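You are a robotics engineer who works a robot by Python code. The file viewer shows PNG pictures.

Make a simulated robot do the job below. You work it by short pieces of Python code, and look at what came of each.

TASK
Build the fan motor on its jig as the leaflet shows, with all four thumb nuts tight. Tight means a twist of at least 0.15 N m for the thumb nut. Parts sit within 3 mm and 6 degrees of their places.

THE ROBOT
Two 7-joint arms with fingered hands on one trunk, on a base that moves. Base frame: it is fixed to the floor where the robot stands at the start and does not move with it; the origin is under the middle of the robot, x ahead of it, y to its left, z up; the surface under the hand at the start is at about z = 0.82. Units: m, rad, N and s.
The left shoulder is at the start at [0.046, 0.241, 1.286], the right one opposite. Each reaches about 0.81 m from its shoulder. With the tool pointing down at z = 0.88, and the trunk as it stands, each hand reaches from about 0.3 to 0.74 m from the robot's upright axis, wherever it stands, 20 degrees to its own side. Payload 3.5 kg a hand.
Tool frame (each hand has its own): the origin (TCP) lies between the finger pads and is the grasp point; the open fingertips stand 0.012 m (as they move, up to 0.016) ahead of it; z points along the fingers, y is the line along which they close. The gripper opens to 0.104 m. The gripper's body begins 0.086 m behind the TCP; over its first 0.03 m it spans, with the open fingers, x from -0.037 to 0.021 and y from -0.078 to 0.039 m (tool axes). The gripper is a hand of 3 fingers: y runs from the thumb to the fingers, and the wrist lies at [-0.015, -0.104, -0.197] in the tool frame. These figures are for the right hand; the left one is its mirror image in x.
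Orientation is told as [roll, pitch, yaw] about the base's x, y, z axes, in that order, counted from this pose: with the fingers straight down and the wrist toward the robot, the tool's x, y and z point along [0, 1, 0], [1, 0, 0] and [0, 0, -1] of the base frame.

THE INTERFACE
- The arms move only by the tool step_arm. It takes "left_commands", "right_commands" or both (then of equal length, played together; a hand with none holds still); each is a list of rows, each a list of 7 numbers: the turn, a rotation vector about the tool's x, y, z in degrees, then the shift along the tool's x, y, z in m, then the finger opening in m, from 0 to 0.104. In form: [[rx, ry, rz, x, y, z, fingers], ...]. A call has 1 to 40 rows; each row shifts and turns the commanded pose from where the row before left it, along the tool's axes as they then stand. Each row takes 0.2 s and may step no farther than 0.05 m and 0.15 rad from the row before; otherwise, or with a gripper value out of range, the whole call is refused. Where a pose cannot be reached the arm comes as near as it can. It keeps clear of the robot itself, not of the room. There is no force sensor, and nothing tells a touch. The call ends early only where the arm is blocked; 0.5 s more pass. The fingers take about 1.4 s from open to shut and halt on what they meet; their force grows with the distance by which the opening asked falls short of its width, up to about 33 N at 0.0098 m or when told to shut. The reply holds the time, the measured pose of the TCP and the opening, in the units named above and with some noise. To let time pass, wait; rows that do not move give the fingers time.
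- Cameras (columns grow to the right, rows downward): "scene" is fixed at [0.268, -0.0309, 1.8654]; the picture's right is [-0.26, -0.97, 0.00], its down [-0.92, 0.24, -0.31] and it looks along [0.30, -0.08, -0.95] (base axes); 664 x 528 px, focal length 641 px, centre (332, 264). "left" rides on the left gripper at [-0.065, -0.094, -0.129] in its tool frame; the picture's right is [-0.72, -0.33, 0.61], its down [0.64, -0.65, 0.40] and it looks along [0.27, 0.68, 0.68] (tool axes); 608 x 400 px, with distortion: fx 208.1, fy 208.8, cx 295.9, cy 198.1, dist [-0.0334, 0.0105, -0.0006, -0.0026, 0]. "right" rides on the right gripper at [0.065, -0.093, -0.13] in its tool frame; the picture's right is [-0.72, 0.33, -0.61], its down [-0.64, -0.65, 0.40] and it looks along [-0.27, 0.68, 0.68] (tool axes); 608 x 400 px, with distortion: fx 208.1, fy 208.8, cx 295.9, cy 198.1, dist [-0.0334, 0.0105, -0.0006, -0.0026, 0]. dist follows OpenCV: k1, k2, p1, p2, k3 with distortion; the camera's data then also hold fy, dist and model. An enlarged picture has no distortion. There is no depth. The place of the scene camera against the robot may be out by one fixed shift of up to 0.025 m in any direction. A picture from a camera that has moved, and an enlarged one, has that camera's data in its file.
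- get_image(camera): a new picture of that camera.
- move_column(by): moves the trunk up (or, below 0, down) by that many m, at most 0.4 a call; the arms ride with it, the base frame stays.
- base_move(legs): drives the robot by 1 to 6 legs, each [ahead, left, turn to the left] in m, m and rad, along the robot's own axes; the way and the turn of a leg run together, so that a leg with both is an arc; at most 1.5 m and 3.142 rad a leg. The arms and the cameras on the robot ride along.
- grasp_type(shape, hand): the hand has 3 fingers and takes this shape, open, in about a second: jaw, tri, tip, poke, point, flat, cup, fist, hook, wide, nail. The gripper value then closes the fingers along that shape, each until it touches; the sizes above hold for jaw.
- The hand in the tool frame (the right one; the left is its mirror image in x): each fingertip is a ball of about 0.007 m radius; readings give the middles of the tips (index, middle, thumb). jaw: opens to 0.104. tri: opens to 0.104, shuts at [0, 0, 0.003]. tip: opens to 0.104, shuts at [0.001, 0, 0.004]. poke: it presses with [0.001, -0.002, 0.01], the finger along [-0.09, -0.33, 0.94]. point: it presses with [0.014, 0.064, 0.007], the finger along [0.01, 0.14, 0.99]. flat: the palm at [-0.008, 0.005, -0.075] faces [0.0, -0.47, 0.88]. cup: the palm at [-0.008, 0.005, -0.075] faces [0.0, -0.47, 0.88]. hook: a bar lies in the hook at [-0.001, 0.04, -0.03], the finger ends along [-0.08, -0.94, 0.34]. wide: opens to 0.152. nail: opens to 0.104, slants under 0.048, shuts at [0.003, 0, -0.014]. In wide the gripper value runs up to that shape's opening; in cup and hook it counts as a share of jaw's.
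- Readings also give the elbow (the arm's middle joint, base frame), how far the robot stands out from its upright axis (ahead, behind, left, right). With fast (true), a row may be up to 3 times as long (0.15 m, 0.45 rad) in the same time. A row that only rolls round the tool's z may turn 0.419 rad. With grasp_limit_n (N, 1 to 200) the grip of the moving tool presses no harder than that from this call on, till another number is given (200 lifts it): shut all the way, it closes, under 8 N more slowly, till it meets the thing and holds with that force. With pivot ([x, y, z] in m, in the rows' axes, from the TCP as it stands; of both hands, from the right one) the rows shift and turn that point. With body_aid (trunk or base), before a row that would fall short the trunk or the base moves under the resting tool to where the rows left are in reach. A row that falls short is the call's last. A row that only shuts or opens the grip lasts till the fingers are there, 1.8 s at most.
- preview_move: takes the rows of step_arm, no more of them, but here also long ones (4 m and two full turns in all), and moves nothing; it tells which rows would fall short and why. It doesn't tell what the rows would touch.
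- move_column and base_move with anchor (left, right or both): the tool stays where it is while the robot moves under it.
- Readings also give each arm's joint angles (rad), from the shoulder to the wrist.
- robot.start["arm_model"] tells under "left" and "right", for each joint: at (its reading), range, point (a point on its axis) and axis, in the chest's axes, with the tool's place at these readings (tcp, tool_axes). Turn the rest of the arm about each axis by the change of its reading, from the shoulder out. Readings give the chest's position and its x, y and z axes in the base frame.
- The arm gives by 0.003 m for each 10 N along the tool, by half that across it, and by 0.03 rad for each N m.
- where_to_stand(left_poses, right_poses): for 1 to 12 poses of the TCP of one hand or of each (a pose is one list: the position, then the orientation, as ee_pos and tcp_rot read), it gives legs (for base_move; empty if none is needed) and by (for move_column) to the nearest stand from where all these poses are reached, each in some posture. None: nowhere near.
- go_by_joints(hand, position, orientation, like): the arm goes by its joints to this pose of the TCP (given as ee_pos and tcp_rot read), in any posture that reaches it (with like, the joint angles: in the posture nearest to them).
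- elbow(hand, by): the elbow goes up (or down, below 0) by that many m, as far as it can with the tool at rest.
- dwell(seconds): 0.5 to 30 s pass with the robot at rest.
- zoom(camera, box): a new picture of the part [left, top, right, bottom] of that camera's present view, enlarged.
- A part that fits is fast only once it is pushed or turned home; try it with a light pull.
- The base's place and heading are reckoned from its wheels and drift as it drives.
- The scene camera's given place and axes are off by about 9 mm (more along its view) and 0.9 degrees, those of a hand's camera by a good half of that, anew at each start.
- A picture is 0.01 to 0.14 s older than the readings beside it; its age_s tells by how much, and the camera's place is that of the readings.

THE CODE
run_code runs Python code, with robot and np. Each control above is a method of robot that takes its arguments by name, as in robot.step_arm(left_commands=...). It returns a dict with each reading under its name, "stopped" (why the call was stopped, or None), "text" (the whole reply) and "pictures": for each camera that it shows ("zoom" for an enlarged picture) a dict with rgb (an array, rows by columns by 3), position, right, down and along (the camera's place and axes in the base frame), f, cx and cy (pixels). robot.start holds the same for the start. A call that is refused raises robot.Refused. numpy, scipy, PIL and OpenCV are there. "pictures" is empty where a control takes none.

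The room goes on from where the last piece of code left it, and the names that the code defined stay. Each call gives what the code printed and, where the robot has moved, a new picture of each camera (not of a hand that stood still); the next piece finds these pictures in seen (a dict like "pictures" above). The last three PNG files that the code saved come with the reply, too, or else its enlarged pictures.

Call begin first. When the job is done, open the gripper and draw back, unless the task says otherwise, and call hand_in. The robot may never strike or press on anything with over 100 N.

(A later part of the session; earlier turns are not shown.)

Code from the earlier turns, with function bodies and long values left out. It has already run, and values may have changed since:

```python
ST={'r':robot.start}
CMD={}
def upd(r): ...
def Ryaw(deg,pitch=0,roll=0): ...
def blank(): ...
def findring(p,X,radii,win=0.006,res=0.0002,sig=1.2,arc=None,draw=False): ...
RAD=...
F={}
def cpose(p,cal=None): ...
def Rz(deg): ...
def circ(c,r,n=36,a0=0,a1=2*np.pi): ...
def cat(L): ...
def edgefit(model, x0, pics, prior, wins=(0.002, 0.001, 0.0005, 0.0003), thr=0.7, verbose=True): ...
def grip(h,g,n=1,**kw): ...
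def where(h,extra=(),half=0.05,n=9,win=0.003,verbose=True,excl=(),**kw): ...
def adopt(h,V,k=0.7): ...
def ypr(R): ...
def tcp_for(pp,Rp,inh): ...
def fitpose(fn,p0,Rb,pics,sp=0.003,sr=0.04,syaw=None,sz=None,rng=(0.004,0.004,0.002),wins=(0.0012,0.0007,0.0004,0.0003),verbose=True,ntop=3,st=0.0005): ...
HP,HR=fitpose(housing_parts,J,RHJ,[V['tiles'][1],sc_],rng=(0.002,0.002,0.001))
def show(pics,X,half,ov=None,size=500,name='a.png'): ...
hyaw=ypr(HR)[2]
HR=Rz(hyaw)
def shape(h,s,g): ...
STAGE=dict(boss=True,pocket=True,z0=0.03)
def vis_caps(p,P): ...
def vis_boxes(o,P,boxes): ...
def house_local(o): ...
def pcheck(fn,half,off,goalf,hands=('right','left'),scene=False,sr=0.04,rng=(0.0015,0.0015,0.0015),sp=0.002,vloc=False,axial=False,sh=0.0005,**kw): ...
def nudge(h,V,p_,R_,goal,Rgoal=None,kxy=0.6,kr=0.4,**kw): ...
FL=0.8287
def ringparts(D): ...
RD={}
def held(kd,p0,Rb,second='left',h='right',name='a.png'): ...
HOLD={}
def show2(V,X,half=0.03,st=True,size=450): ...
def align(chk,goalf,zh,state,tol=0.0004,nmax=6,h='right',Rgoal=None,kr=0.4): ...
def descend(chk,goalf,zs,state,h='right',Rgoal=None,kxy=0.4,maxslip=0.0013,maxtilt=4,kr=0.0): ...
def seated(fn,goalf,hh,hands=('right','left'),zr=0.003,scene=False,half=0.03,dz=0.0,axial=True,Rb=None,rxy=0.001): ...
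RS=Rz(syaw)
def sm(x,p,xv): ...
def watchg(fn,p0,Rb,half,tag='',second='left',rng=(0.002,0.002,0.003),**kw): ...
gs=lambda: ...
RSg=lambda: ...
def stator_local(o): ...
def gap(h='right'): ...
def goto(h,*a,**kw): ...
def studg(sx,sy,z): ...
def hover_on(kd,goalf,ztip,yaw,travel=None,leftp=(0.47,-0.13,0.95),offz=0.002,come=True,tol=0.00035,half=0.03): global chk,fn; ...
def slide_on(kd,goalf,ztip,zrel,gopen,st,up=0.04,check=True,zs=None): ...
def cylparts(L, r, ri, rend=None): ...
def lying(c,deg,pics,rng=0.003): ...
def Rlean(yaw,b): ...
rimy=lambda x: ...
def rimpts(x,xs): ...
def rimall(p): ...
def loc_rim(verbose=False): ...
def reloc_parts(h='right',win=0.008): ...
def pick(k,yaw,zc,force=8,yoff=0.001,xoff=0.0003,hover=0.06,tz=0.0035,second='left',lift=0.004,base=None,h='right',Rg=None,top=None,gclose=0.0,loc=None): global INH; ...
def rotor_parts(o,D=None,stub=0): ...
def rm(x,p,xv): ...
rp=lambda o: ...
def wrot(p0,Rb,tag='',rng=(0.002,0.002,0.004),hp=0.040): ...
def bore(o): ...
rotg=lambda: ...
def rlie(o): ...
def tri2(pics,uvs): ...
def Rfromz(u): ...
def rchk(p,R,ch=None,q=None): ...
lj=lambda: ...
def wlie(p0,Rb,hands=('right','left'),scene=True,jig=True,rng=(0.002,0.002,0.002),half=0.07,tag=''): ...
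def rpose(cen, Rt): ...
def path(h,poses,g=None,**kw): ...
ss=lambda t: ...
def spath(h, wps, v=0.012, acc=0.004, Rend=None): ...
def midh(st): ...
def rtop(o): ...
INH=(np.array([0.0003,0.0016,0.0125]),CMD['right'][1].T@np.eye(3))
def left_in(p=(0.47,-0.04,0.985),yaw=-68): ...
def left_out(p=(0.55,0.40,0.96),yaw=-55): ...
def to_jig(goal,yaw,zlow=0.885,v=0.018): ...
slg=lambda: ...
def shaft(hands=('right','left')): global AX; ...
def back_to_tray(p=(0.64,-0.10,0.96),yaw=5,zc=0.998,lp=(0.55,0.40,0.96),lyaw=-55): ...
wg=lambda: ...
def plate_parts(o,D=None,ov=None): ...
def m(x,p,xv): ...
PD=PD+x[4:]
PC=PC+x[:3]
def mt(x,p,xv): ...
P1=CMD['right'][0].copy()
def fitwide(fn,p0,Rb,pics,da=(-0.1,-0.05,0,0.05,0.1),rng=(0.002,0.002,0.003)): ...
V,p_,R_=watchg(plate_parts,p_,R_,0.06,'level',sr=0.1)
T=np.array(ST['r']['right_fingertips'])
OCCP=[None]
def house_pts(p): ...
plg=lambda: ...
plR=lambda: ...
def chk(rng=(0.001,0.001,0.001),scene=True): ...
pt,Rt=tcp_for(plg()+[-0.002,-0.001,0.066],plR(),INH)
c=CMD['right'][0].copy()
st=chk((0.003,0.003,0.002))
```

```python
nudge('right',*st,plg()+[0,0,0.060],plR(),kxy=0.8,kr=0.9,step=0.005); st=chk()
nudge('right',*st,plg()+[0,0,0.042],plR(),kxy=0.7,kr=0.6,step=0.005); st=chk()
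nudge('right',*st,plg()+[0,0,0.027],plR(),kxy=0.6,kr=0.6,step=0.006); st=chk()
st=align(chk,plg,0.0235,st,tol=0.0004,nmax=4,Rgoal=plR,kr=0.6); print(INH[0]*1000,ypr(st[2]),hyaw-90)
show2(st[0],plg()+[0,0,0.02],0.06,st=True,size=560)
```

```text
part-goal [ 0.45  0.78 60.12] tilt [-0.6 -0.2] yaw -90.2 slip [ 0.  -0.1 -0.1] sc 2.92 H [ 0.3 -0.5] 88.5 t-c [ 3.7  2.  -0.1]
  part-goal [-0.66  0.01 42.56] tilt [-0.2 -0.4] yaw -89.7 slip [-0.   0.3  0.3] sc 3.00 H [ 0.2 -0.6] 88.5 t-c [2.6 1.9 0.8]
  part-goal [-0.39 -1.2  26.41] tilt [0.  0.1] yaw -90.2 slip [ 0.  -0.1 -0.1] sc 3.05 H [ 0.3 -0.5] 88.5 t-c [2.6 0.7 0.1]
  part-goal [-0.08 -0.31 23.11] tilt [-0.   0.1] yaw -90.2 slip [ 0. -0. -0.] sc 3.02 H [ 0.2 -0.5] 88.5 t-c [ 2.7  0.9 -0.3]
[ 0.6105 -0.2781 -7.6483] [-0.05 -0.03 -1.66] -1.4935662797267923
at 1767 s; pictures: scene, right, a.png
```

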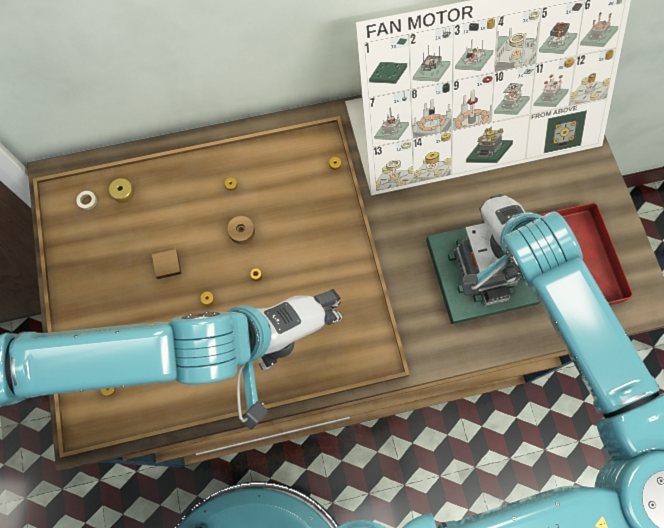

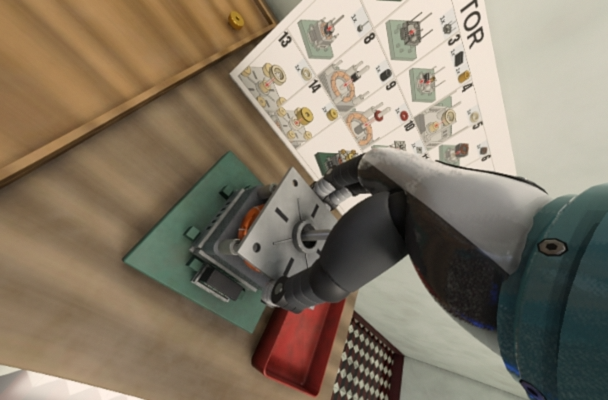

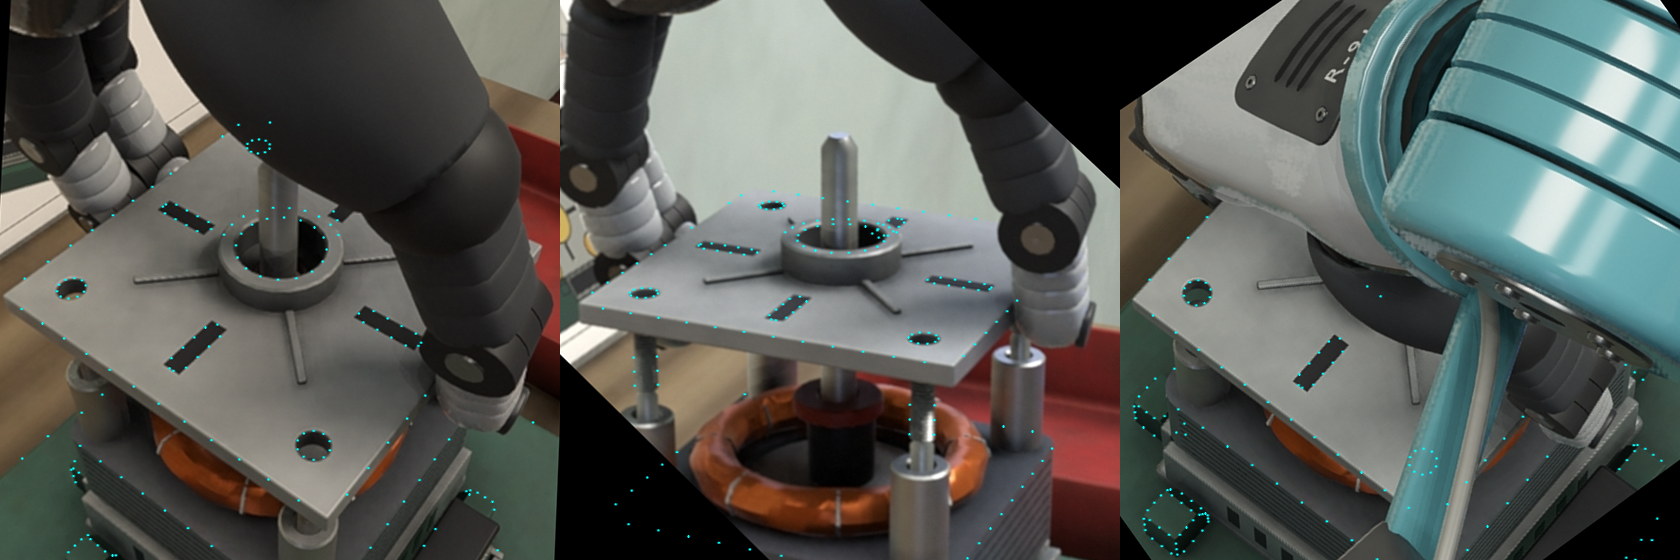

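```python
st,ok=descend(chk,plg,[0.021,0.019,0.017,0.014,0.011,0.008,0.005,0.003],st,Rgoal=plR,kxy=0.4,maxslip=0.0013,maxtilt=2.0,kr=0.3)
show2(st[0],plg()+[0,0,0.0],0.06,st=False,size=560); print(ok,INH[0]*1000)
```

```text
part-goal [ 0.3   0.42 20.98] tilt [-0.1  0.1] yaw -89.7 slip [-0.   0.   0.1] sc 2.96 H [ 0.2 -0.5] 88.5 t-c [ 3.   1.5 -0.2]
  part-goal [ 0.25  0.24 19.62] tilt [-0.  0.] yaw -89.7 slip [ 0.1  0.  -0.1] sc 2.99 H [ 0.2 -0.5] 88.5 t-c [3.  1.4 0.4]
  part-goal [ 0.33  0.38 17.25] tilt [-0. -0.] yaw -90.2 slip [-0.  -0.1 -0.1] sc 2.94 H [ 0.2 -0.5] 88.5 t-c [3.2 1.7 0.5]
  part-goal [ 0.   -0.72 13.83] tilt [-0.  0.] yaw -90.2 slip [0.  0.1 0. ] sc 2.62 H [ 0.2 -0.6] 88.5 t-c [3.  0.7 0.4]
  part-goal [ 0.17 -0.63 11.32] tilt [-0. -0.] yaw -90.0 slip [-0.  -0.2 -0.2] sc 2.44 H [ 0.3 -0.6] 88.4 t-c [3.4 0.4 0.5]
  part-goal [ 0.33 -0.26  8.04] tilt [-0.  -0.1] yaw -90.1 slip [0.1 0.1 0. ] sc 2.53 H [ 0.3 -0.6] 88.4 t-c [3.5 0.5 0.5]
  part-goal [-0.36  0.5   4.07] tilt [-0.1 -0.1] yaw -89.9 slip [-0.   0.   0.1] sc 2.50 H [ 0.3 -0.5] 88.4 t-c [ 3.   1.2 -0.3]
  part-goal [0.18 0.12 3.47] tilt [-0.1 -0. ] yaw -90.1 slip [0. 0. 0.] sc 2.52 H [ 0.3 -0.5] 88.5 t-c [3.4 1.1 0.2]
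True [ 0.706  -0.2859 -7.7207]
at 1776 s; pictures: scene, right, a.png
```

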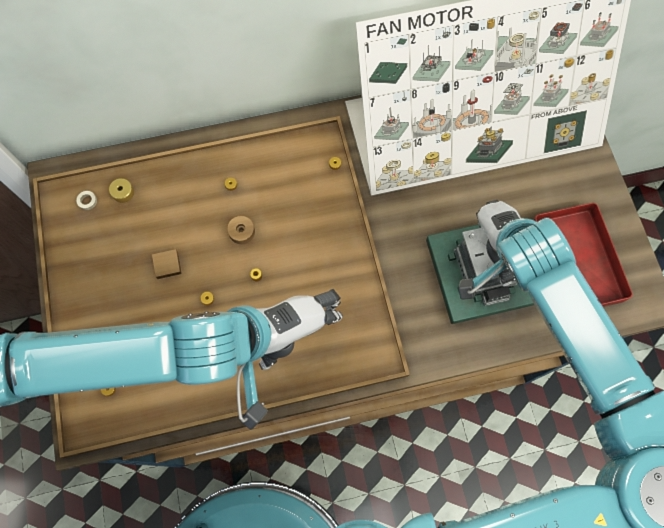

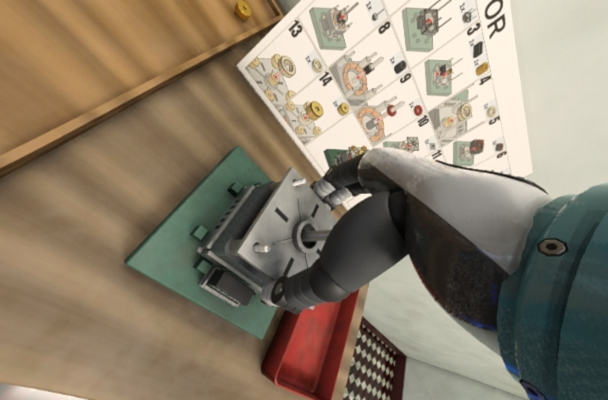

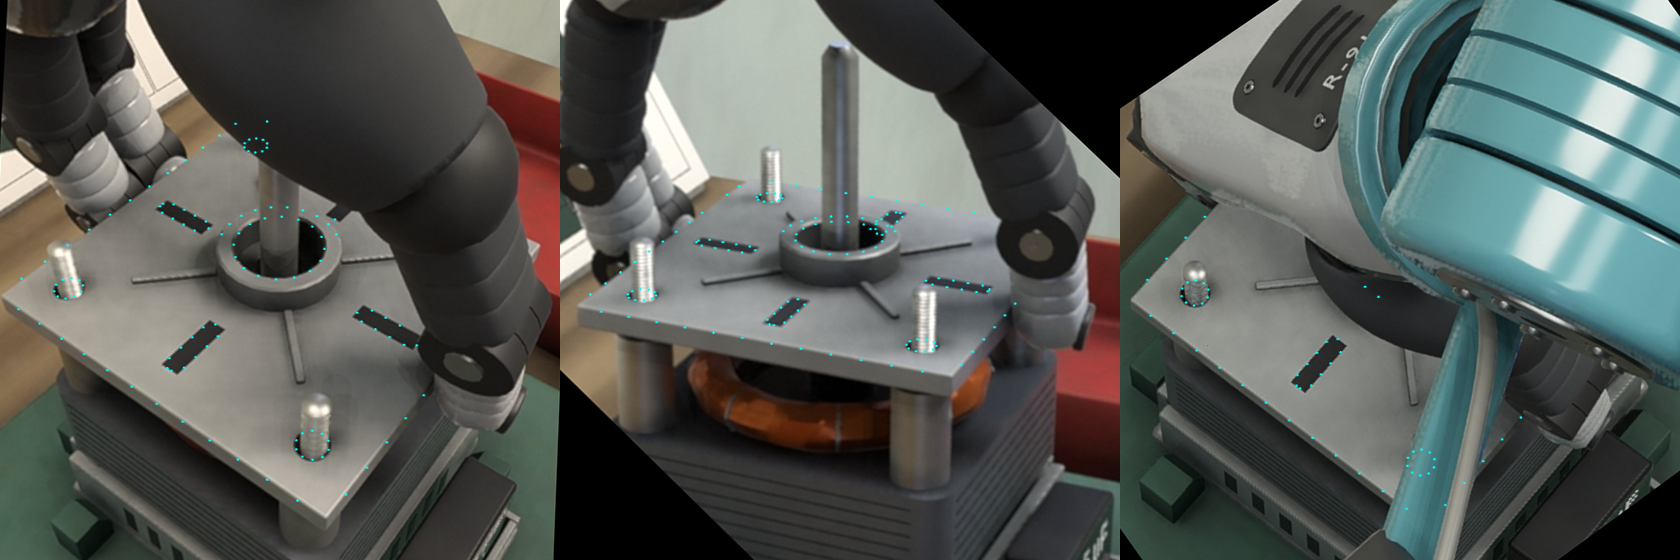

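```python
goto('right',CMD['right'][0]-[0,0,0.0015],step=0.002,verbose=False)
HOLD.clear(); grip('right',0.104,3); upd(robot.dwell(seconds=0.7)); T=np.array(ST['r']['right_fingertips']); Tp=(T-INH[0])@INH[1]; print((Tp*1000).round(1))
assert np.abs(Tp[:,0]).min()>0.0495
goto('right',CMD['right'][0]+[0,0,0.085],step=0.01,verbose=False)
goto('right',[HP[0]+0.01,HP[1],1.0],Ryaw(0),verbose=False)
OCCP[0]=(plg(),plR(),0.001)
st=seated(plate_parts,plg,0.0,zr=0.003,scene=True,half=0.06,axial=False,Rb=plR()); print(ypr(st[2]),hyaw-90)
show2(st[0],plg()+[0,0,0.0],0.06,st=False,size=560); ppl,Rpl=st[1],st[2]; tip,*_=shaft()
```

```text
[[ 56.8  -1.1 -20.1]
 [ 56.2 -17.1 -18.1]
 [-60.3   1.3   0.6]]
seated [-0.36  0.16  0.68] tilt [ 0.  -0.2] sc 3.09 H [ 0.4 -0.7] 88.3
[ 0.18  0.02 -1.46] -1.6801035157268558
shaft tip - HP [ -0.02   0.34 128.16] tilt [ 0.09 -0.08] sc 2.29
at 1802 s; pictures: scene, right, a.png
```

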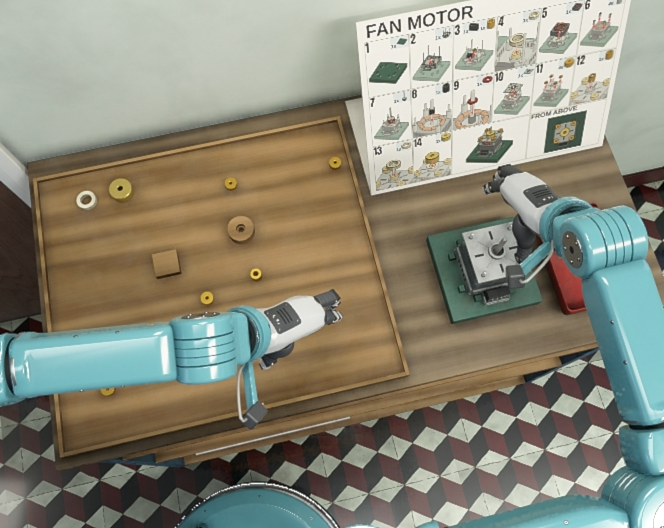

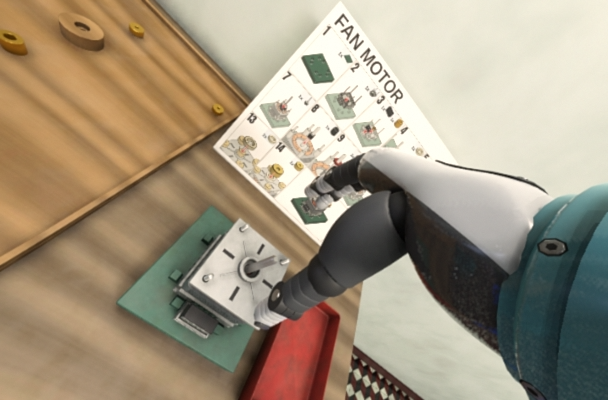

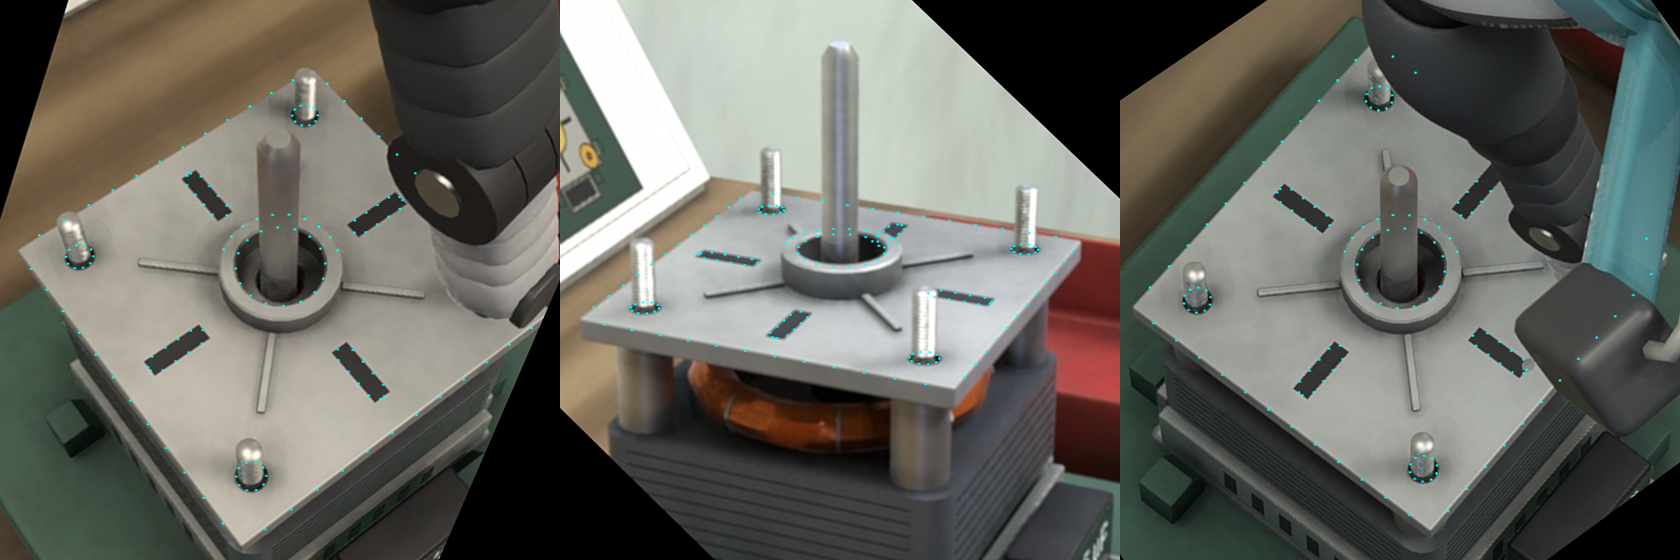

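```python
print(RAD); blank()
```

```text
{'bush': [0.0085, 0.0047], 'nut': [0.0102, 0.0027], 'sp': [0.0059, 0.0027], 'felt': [0.016, 0.0095], 'hub': [0.019, 0.005], 'red': [0.01, 0.0042], 'sleeve': [0.0074, 0.0041], 'sh': [0.0028], 'ph': [0.003], 'boss': [0.0133, 0.0095]}
at 1802 s; pictures: a.png
```

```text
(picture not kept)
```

```python
back_to_tray(p=(0.63,0.03,0.93),lp=(0.52,0.33,0.94),lyaw=-66)
shape('right','tri',0.034)
S0=np.array([0.6984,0.0197,0.8467]); VR=where('right',[S0],half=0.04); adopt('right',VR,1.0); VL=where('left',[S0],half=0.04); adopt('left',VL,1.0)
fs=lambda o:[circ([0,0,0],RS[0],24),circ([0,0,0],RS[1],16)]
pics=[VR['tiles'][0],VL['tiles'][0]]
def m(x,p,xv): return cat([circ(S0+x[:3],0.0208+x[3],28),circ(S0+x[:3],0.0072+x[4],16)])
x=edgefit(m,np.zeros(5),pics,[0.001]*5,wins=(0.0015,0.001,0.0005,0.0003),thr=0.4); print(x*1000)
F['stand']=S0+x[:3]; RAD['stand']=[0.0208+x[3],0.0072+x[4]]
for t_ in pics: print(findring(t_,F['stand'],RAD['stand'],0.003,res=0.00015,sig=1.5))
V,p_,R_=pick('nut1',10,0.0095,force=10,yoff=0.0015,xoff=0.0,gclose=0.008,lift=0.005,hover=0.05)
```

```text
tri 0.0346 [[0.0096, 0.0236, 0.0043], [-0.0091, 0.0235, 0.0043], [-0.0003, -0.0251, 0.0032]]
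loc 4 [ 0.02 -0.07 -0.14] [-0.9 -1.7 -0.1] res [0.03 0.02 0.31 0.03]
right true [0.6312 0.0303 0.928 ] true-cmd mm [ 1.2  0.3 -2. ] deg [ 0.05 -0.33  0.2 ]
loc 2 [-0.05  0.   -0.19] [-1.3  0.2  0.3] res [0.04 0.05]
left true [0.5203 0.3308 0.938 ] true-cmd mm [ 0.3  0.8 -2. ] deg [-0.05 -0.11 -0.02]
fit pts [(38, 44), (36, 44)] med mm 0.083
[ 0.0262 -0.2367  0.3977  0.9644  0.2574]
(array([0.6984, 0.0195, 0.8471]), 2.481957197189331)
(array([0.6988, 0.0192, 0.8471]), 1.8600444793701172)
  servo err [-1.3 -0.1  1.1] rot 0.39
  servo err [-1.  -0.1 -0.1] rot 0.27
  servo err [-0.2  0.9  0.5] rot 0.43
  servo err [ 0.8 -0.   0.3] rot 0.43
  servo err [-0.2  0.1  0.5] rot 0.36
grip 0.0152 [[0.0093, 0.0139, 0.0043], [-0.0091, 0.0146, 0.0048], [-0.0001, -0.0139, 0.0022]]
lifted 0.0158 [[0.0093, 0.0139, 0.0043], [-0.009, 0.0137, 0.002], [-0.0001, -0.0139, 0.0022]]
score 2.35 [(32, 44), (36, 47)]
held [ 1.  -0.8 -1.8] tilt [1.1 0.7] in hand [-0.7  2.2 14.4] grip 0.0157
at 1833 s; pictures: scene, right, left, a.png
```

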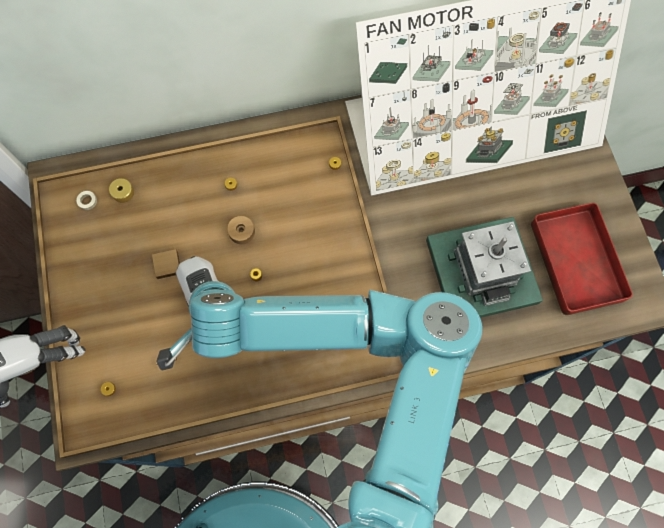

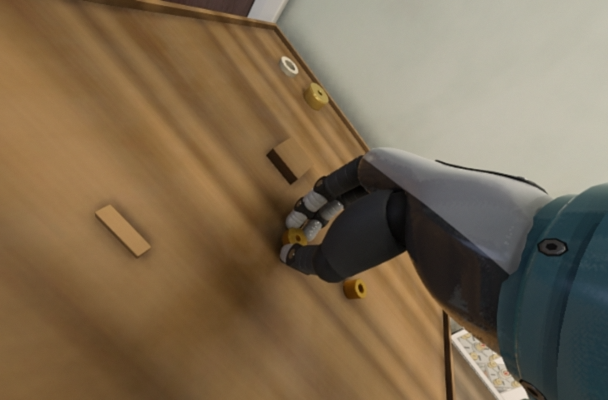

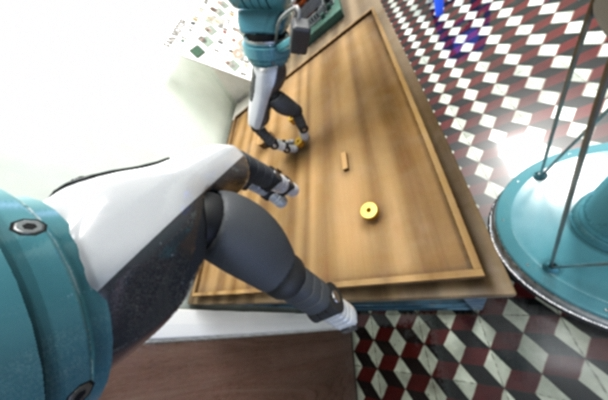

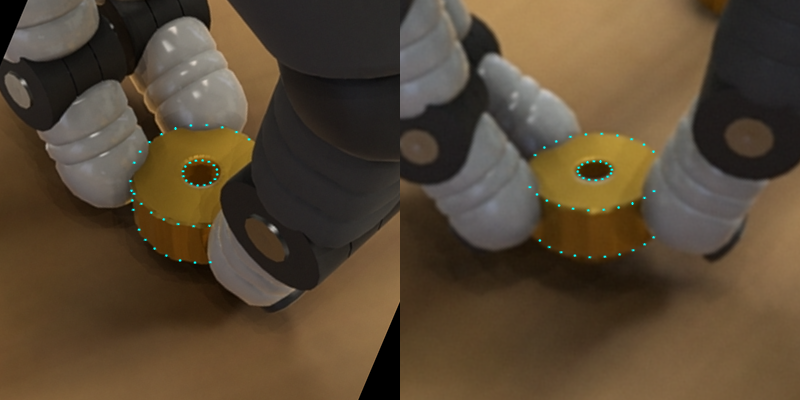

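```python
P1=CMD['right'][0].copy(); B=np.array([p_[0],p_[1],FL]); dz=p_[2]-FL; print(dz)
goto('right',P1-[0,0,dz],step=0.003,verbose=False); grip('right',0.024,2); upd(robot.dwell(seconds=0.5))
V,p_,R_=held('nut',B,np.eye(3)); print(ST['r']['right_fingertips'])
goto('right',CMD['right'][0]-[0,0,INH[0][2]-0.0122],step=0.002,verbose=False)
V,p_,R_=held('nut',B,np.eye(3)); print(ST['r']['right_fingertips'])
grip('right',0.008,3,grasp_limit_n=10); upd(robot.dwell(seconds=0.7))
goto('right',CMD['right'][0]+[0,0,0.006],step=0.004,verbose=False); upd(robot.dwell(seconds=2))
V,p_,R_=held('nut',B+[0,0,0.006],np.eye(3)); print(ST['r']['right_fingertips'],gap())
T=np.array(ST['r']['right_fingertips'])@V['true'][1].T+V['true'][0]
show([V['tiles'][0],where('left',[p_],half=0.035,verbose=False)['tiles'][0]],p_+[0,0,0.006],0.028,lambda u:np.vstack([fitpose.ov(u),T]),size=600)
```

```text
0.0031805704365807097
score 2.76 [(41, 50), (57, 60)]
held [-0.7  1.6 -0.1] tilt [-0.7 -0.7] in hand [ 0.2  0.8 14.6] grip 0.0237
[[0.0092, 0.0185, 0.0045], [-0.008, 0.0187, 0.0027], [-0.0013, -0.0193, 0.0027]]
score 2.66 [(32, 48), (55, 60)]
held [-0.1  0.3 -1.2] tilt [-0.  -0.6] in hand [-0.8  2.6 13.9] grip 0.0237
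[[0.0092, 0.0185, 0.0045], [-0.008, 0.0187, 0.0027], [-0.0013, -0.0193, 0.0027]]
score 2.37 [(33, 45), (38, 51)]
held [-1.4  2.3  0.4] tilt [ 2.9 -0.8] in hand [-0.1  0.8 11.6] grip 0.0141
[[0.0085, 0.0137, 0.0041], [-0.0086, 0.0142, 0.0035], [-0.0001, -0.0137, 0.0028]] 0.0274
at 1845 s; pictures: scene, a.png
```

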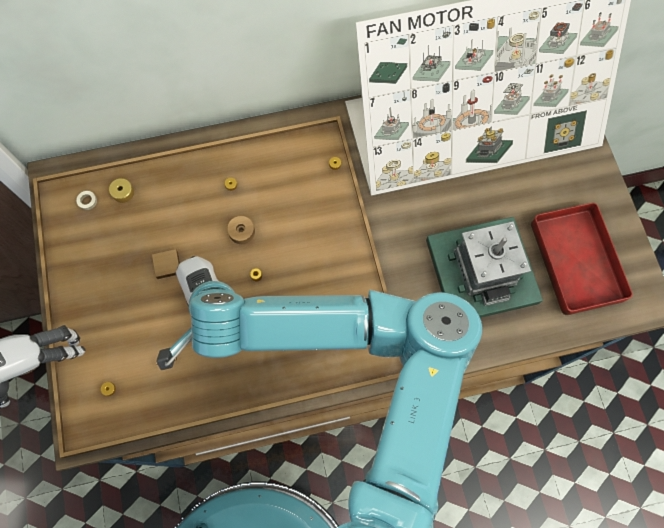

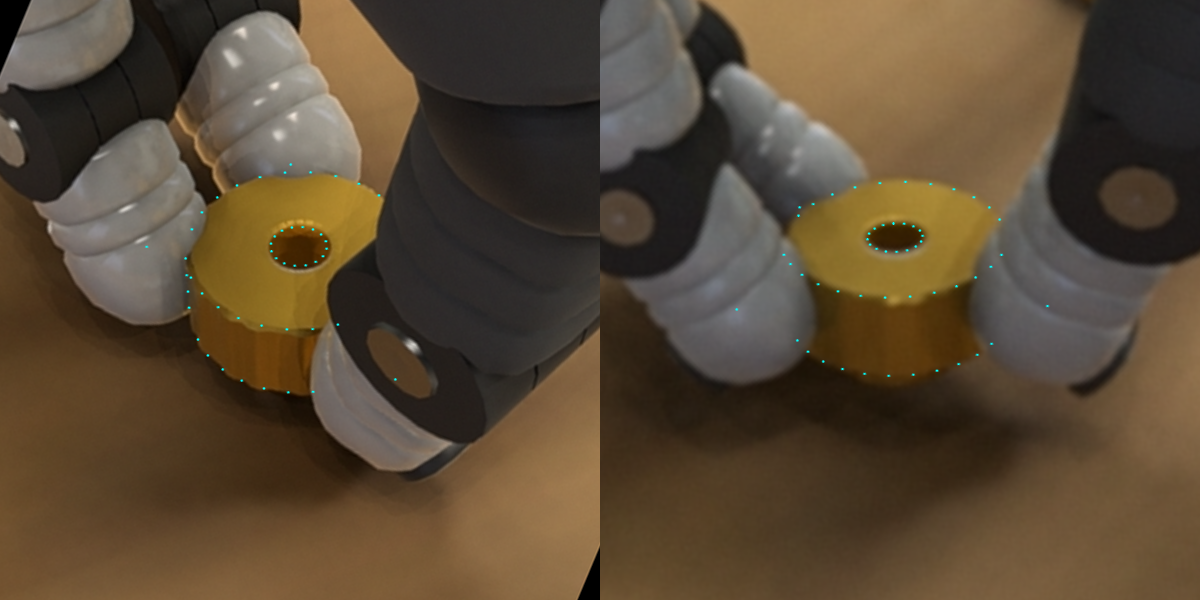

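```python
HOLD['right']=0.025
PLp=HR.T@(ppl-HP); PLR=HR.T@Rpl
def plate_static(o):
    ol=PLR.T@(o-PLp); L=plate_parts(ol); out=[]
    for P,Tn in L:
        r=np.linalg.norm(P[:,:2],axis=1); hole=np.linalg.norm(np.abs(P[:,:2])-0.03093,axis=1)<0.004
        ok=(~hole)&(r>0.015)
        if ok.any(): out.append((P[ok]@PLR.T+PLp,Tn[ok]@PLR.T))
    return out+stator_local(o)
STAGE['more']=plate_static; STAGE['z0']=0.078
OCCP[0]=(ppl,Rpl,-0.0003); PZ=0.0764
ng=studg(1,1,PZ); fn=ringparts(RD['nut'])
to_jig(ng()+[0,0,0.0156+0.014],15,zlow=0.872)
left_in(p=(0.48,-0.03,0.945))
chk=lambda rng=(0.001,0.001,0.001): pcheck(fn,0.03,[0,0,0.002],ng,axial=True,rng=rng,sr=0.025,sh=0.0002)
st=chk((0.002,0.002,0.002)); print(INH[0]*1000)
show2(st[0],ng()+[0,0,0.022],0.03,st=True,size=600)
```

```text
part-goal [ 0.01  1.32 29.49] tilt [-1.6  1.4]  slip [-0.5  0.3  0.8] sc 2.51 H [ 0.4 -0.7] 88.4 t-c [-0.4  1.9  0.7]
[-0.618   1.0734 12.3891]
at 1856 s; pictures: scene, right, left, a.png
```

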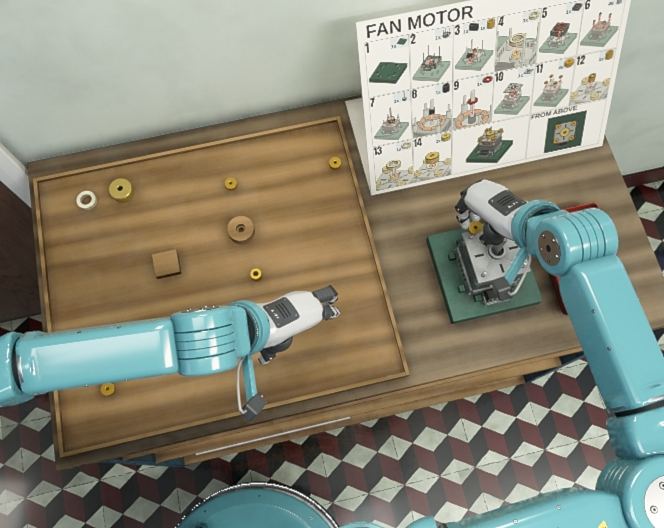

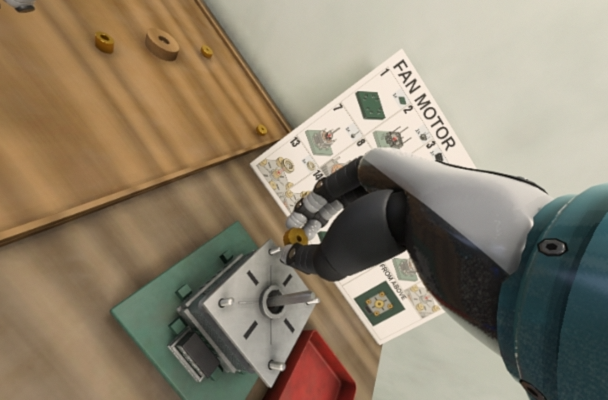

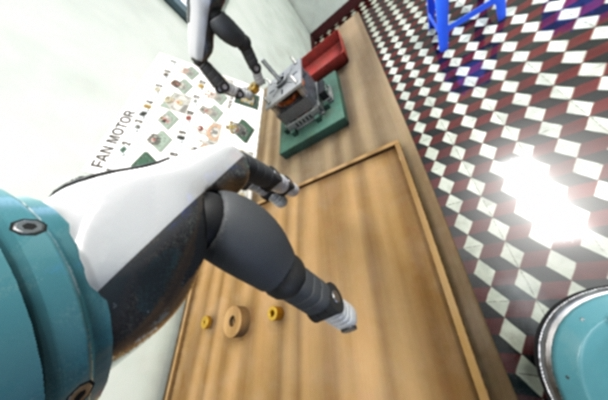

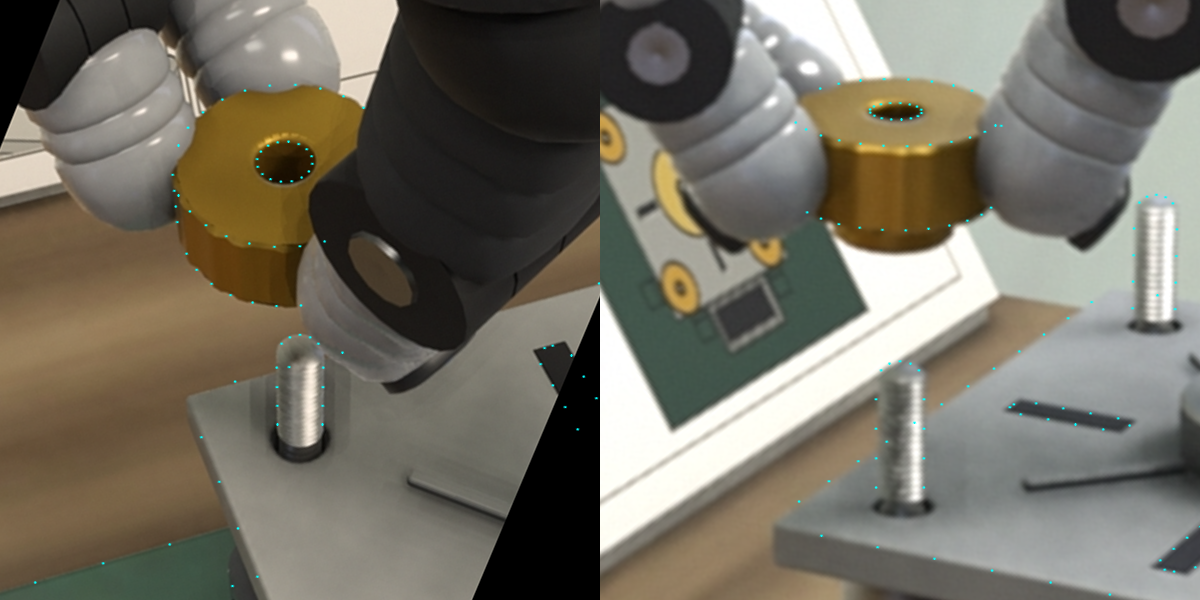

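```python
nudge('right',*st,ng()+[0,0,0.021],kxy=0.8,kr=0.6,step=0.005); st=chk()
st=align(chk,ng,0.0172,st,tol=0.0003,nmax=6)
z0=st[1][2]-ng()[2]; c0=CMD['right'][0][2]; i0=INH[0].copy()
for i in range(12):
    e=(ng()-st[1])*[0.4,0.4,0]; goto('right',CMD['right'][0]+e-[0,0,0.001],step=0.002,verbose=False); st=chk()
    lag=(st[1][2]-ng()[2])-(z0+CMD['right'][0][2]-c0); print('    lag mm %.1f'%(lag*1000))
    if lag>0.0014: break
show2(st[0],ng()+[0,0,0.015],0.03,st=False,size=600)
```

```text
part-goal [ 0.44  0.62 21.04] tilt [-1.2  0.3]  slip [ 0.1 -0.1 -0.1] sc 2.60 H [ 0.4 -0.6] 88.4 t-c [0.  2.3 0.6]
  part-goal [ 0.18 -0.54 16.93] tilt [-1.1  0.4]  slip [-0.2  0.2  0.1] sc 2.58 H [ 0.4 -0.6] 88.4 t-c [-0.1  1.6  0.5]
  part-goal [ 0.67 -0.58 17.45] tilt [-0.5  0.1]  slip [ 0.1 -0.  -0.1] sc 2.46 H [ 0.4 -0.6] 88.4 t-c [0.6 1.1 0.6]
  part-goal [-0.58 -0.25 17.33] tilt [-0.2  0.1]  slip [-0.1  0.   0.1] sc 2.49 H [ 0.4 -0.6] 88.4 t-c [-0.3  1.2  0.9]
  part-goal [ 0.82  0.62 17.28] tilt [-0.3  0. ]  slip [ 0.1  0.1 -0.1] sc 2.41 H [ 0.4 -0.6] 88.4 t-c [0.7 1.7 0.9]
  part-goal [ 0.56 -0.53 17.14] tilt [-0.4  0.1]  slip [-0.1  0.   0. ] sc 2.44 H [ 0.4 -0.6] 88.4 t-c [0.9 1.1 0.8]
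  part-goal [ 0.71  0.32 18.06] tilt [-0.3  0.2]  slip [-0.1 -0.2  0. ] sc 2.54 H [ 0.4 -0.6] 88.4 t-c [1.5 1.7 1.7]
  part-goal [-0.24  0.52 16.9 ] tilt [-0.1 -0.2]  slip [-0.1  0.1  0.2] sc 2.59 H [ 0.4 -0.6] 88.4 t-c [0.7 2.1 1.7]
    lag mm -0.2
  part-goal [-0.53  0.44 15.77] tilt [0.4 0.3]  slip [ 0.1 -0.4 -0.3] sc 2.56 H [ 0.4 -0.6] 88.4 t-c [0.7 2.2 1.3]
    lag mm -0.3
  part-goal [ 0.09  1.13 14.29] tilt [2.1 0.6]  slip [0.4 0.8 0.6] sc 2.48 H [ 0.4 -0.6] 88.4 t-c [0.4 2.5 1.4]
    lag mm -0.8
  part-goal [ 0.33 -0.01 13.21] tilt [3.3 0.3]  slip [ 0.2 -0.3 -0. ] sc 2.49 H [ 0.4 -0.6] 88.4 t-c [1.  1.7 1.3]
    lag mm -0.9
  part-goal [-0.12 -0.49 12.31] tilt [ 4.2 -0.6]  slip [-0.3 -0.5 -0.2] sc 2.49 H [ 0.4 -0.6] 88.4 t-c [1.1 1.6 1.2]
    lag mm -0.7
  part-goal [-0.    0.01 11.35] tilt [ 3.4 -1.4]  slip [ 0.5  0.3 -0.1] sc 2.45 H [ 0.4 -0.6] 88.4 t-c [1.  1.4 1.1]
    lag mm -0.7
  part-goal [-0.07 -0.19 10.5 ] tilt [ 2.2 -0.8]  slip [-0.2 -0.1 -0.2] sc 2.48 H [ 0.4 -0.6] 88.4 t-c [1.  1.4 1. ]
    lag mm -0.6
  part-goal [-0.06  0.55  9.04] tilt [ 1.5 -0. ]  slip [-0.1 -0.2  0.3] sc 2.61 H [ 0.4 -0.6] 88.3 t-c [1.1 2.2 0.9]
    lag mm -1.0
  part-goal [-0.17  0.7   7.93] tilt [1.5 0.1]  slip [ 0.  -0.1  0. ] sc 2.52 H [ 0.4 -0.6] 88.4 t-c [1.1 2.6 0.8]
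    lag mm -1.1
  part-goal [-0.44 -0.32  7.82] tilt [ 1.7 -0.3]  slip [ 0. -0. -0.] sc 2.61 H [ 0.4 -0.6] 88.4 t-c [0.8 1.9 1.7]
    lag mm -0.2
  part-goal [-0.35 -0.34  6.12] tilt [1.6 0.1]  slip [-0.   0.1  0.1] sc 2.56 H [ 0.4 -0.7] 88.3 t-c [0.6 1.6 1. ]
    lag mm -0.9
  part-goal [-0.44 -0.29  5.1 ] tilt [1.5 0.3]  slip [ 0.  -0.1 -0. ] sc 2.57 H [ 0.4 -0.7] 88.3 t-c [0.4 1.6 1. ]
    lag mm -1.0
at 1875 s; pictures: scene, right, a.png
```

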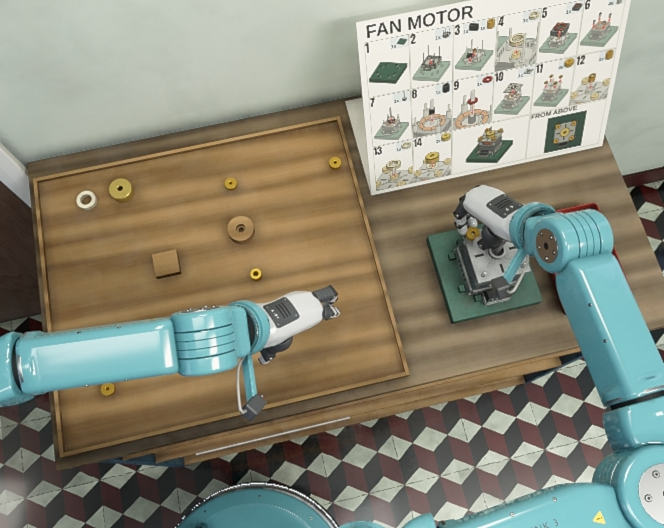

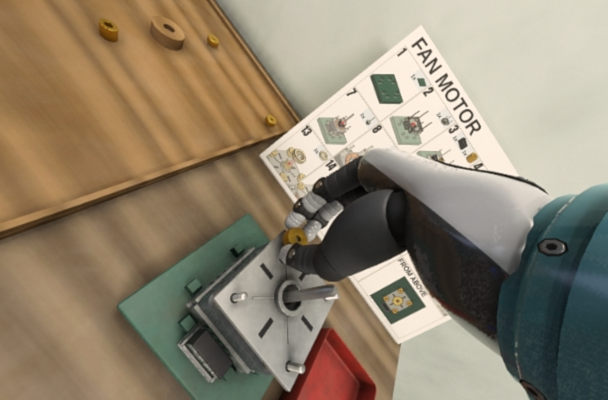

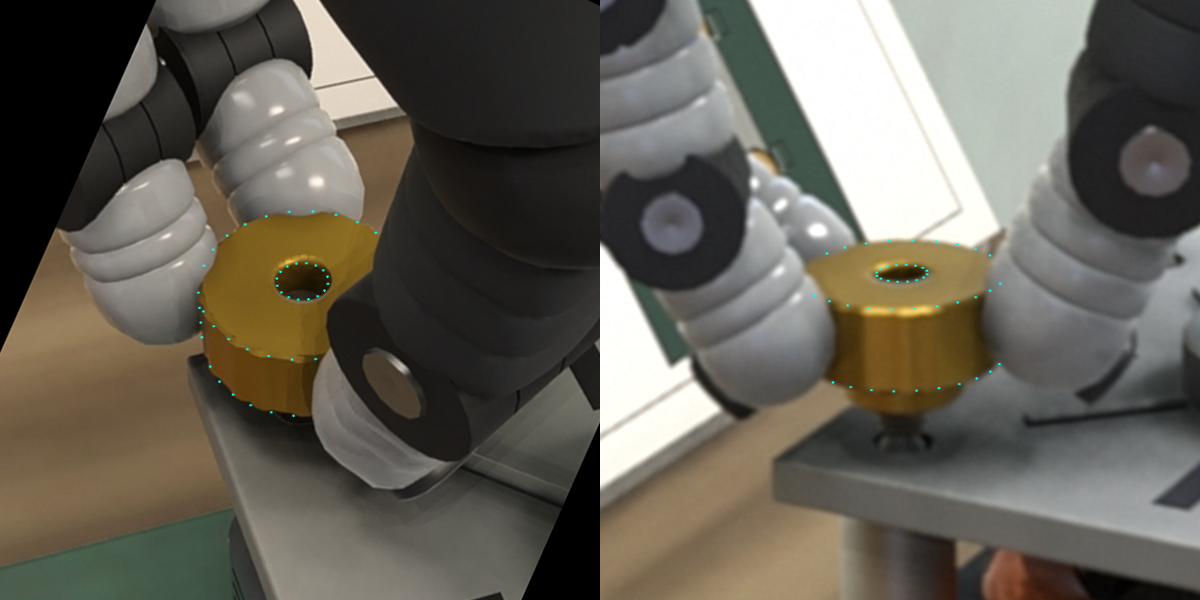

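```python
for i in range(6):
    e=(ng()-st[1])*[0.4,0.4,0]; goto('right',CMD['right'][0]+e-[0,0,0.001],step=0.002,verbose=False); st=chk()
    lag=(st[1][2]-ng()[2])-(z0+CMD['right'][0][2]-c0); print('    lag mm %.1f'%(lag*1000),ST['r']['right_fingertips'])
    if lag>0.0006: break
show2(st[0],ng()+[0,0,0.010],0.03,st=False,size=600)
```

```text
part-goal [-0.39 -0.1   3.94] tilt [ 1.8 -0.4]  slip [0.1 0.1 0.1] sc 2.39 H [ 0.4 -0.7] 88.3 t-c [0.3 1.4 0.9]
    lag mm -1.1 [[0.0097, 0.0127, 0.0041], [-0.009, 0.0135, 0.0035], [-0.0003, -0.0147, 0.0028]]
  part-goal [-0.59  0.24  3.03] tilt [ 1.  -0.6]  slip [-0.1 -0.2  0.1] sc 2.30 H [ 0.5 -0.7] 88.3 t-c [0.2 1.9 1.1]
    lag mm -1.0 [[0.0097, 0.0127, 0.0041], [-0.009, 0.0135, 0.0035], [-0.0003, -0.0147, 0.0028]]
  part-goal [-0.51  0.3   3.03] tilt [ 0.5 -1. ]  slip [ 0.1 -0.4 -0.6] sc 2.16 H [ 0.5 -0.7] 88.2 t-c [0.4 2.  1.5]
    lag mm -0.0 [[0.0097, 0.0124, 0.0042], [-0.0084, 0.0125, 0.0025], [-0.0003, -0.0147, 0.0028]]
  part-goal [-0.45  0.19  2.96] tilt [ 0.2 -1. ]  slip [-0.2 -0.   0.1] sc 2.18 H [ 0.5 -0.8] 88.2 t-c [0.3 2.1 2.6]
    lag mm 0.9 [[0.0097, 0.0124, 0.0042], [-0.0084, 0.0125, 0.0025], [-0.0003, -0.0147, 0.0028]]
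at 1879 s; pictures: scene, a.png
```

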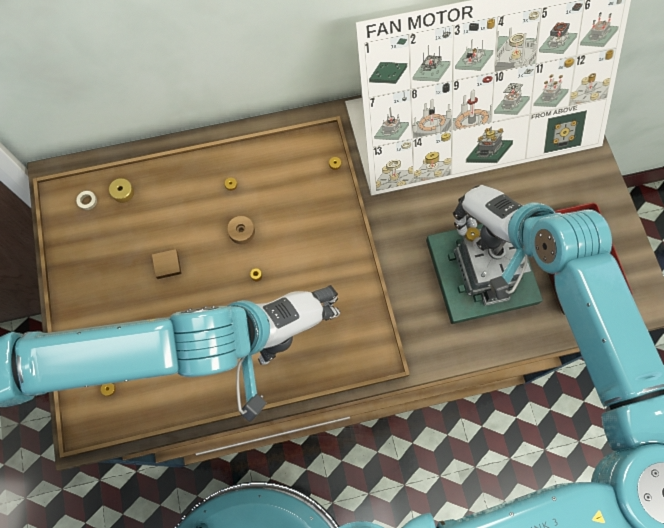

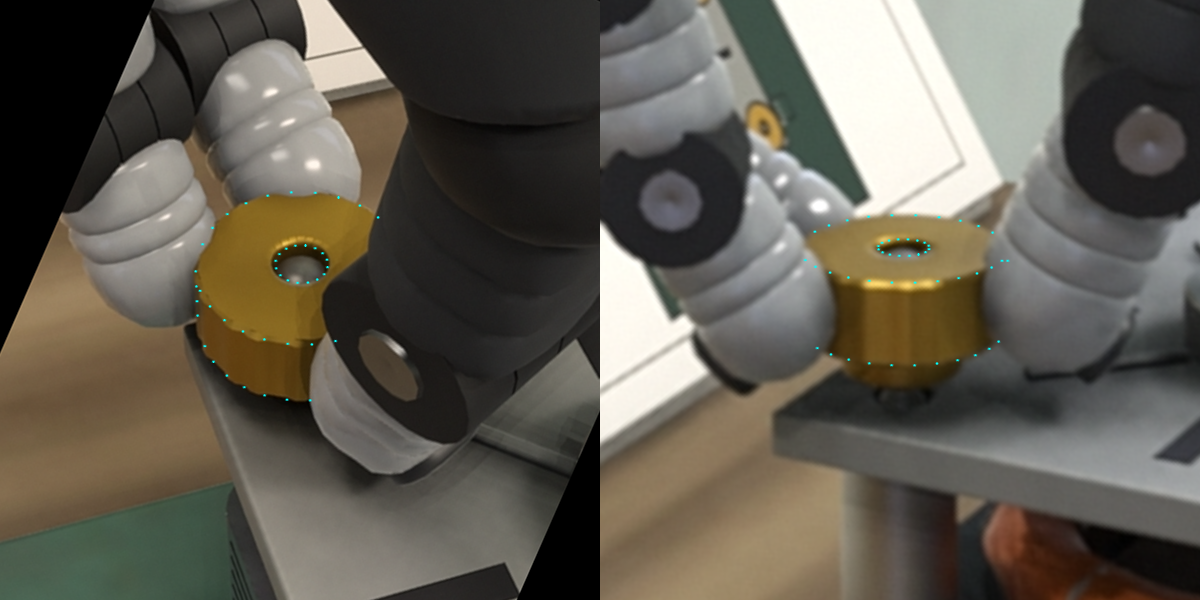

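```python
goto('right',CMD['right'][0]+[0.0003,-0.0002,0.001],step=0.002,verbose=False); st=chk()
def turn(deg,dz=0.0,dxy=(0,0),piv=None,g=None,astep=7.9,**kw):
    p,R,_=CMD['right']; c=p+R@(INH[0] if piv is None else piv); n=max(1,int(np.ceil(abs(deg)/astep))); poses=[]
    for i in range(1,n+1):
        Q=Rz(deg*i/n); poses.append((c+Q@(p-c)+np.array([dxy[0],dxy[1],dz])*i/n,Q@R))
    return path('right',poses,g=g,**kw)
HOLD.clear()
for i in range(2):
    turn(-50,dz=-0.0002); st=chk(); print(ypr(CMD['right'][1]),INH[0]*1000,ST['r']['right_fingertips'],ST['r']['right_joint angles'])
show2(st[0],ng()+[0,0,0.010],0.04,st=False,size=600)
```

```text
part-goal [-0.47  0.23  2.97] tilt [ 0.3 -1. ]  slip [ 0. -0. -0.] sc 2.21 H [ 0.5 -0.8] 88.2 t-c [0.  2.3 1.6]
  part-goal [-0.12 -0.13  2.49] tilt [-1.  0.]  slip [-0.3  0.3  0.9] sc 2.19 H [ 0.4 -0.9] 88.1 t-c [0.2 2.2 2.2]
[179.53  -0.25  54.98] [-0.5186  0.5229 13.2207] [[0.0097, 0.0124, 0.0042], [-0.009, 0.0126, 0.0027], [-0.0011, -0.0154, 0.0027]] [1.293, 1.634, -1.117, 1.944, 1.03, -1.18, 1.066]
  part-goal [-0.03  0.17  2.84] tilt [-2.  -0.1]  slip [-0.1 -0.  -0.6] sc 2.43 H [ 0.5 -0.9] 88.3 t-c [0.5 2.6 2.1]
[179.53  -0.25   4.98] [-0.6132  0.5195 12.6163] [[0.0097, 0.0124, 0.0042], [-0.0094, 0.0136, 0.0026], [-0.0011, -0.0154, 0.0027]] [1.4, 1.319, -1.143, 1.803, 0.867, -1.878, 1.822]
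at 1884 s; pictures: scene, right, a.png
```

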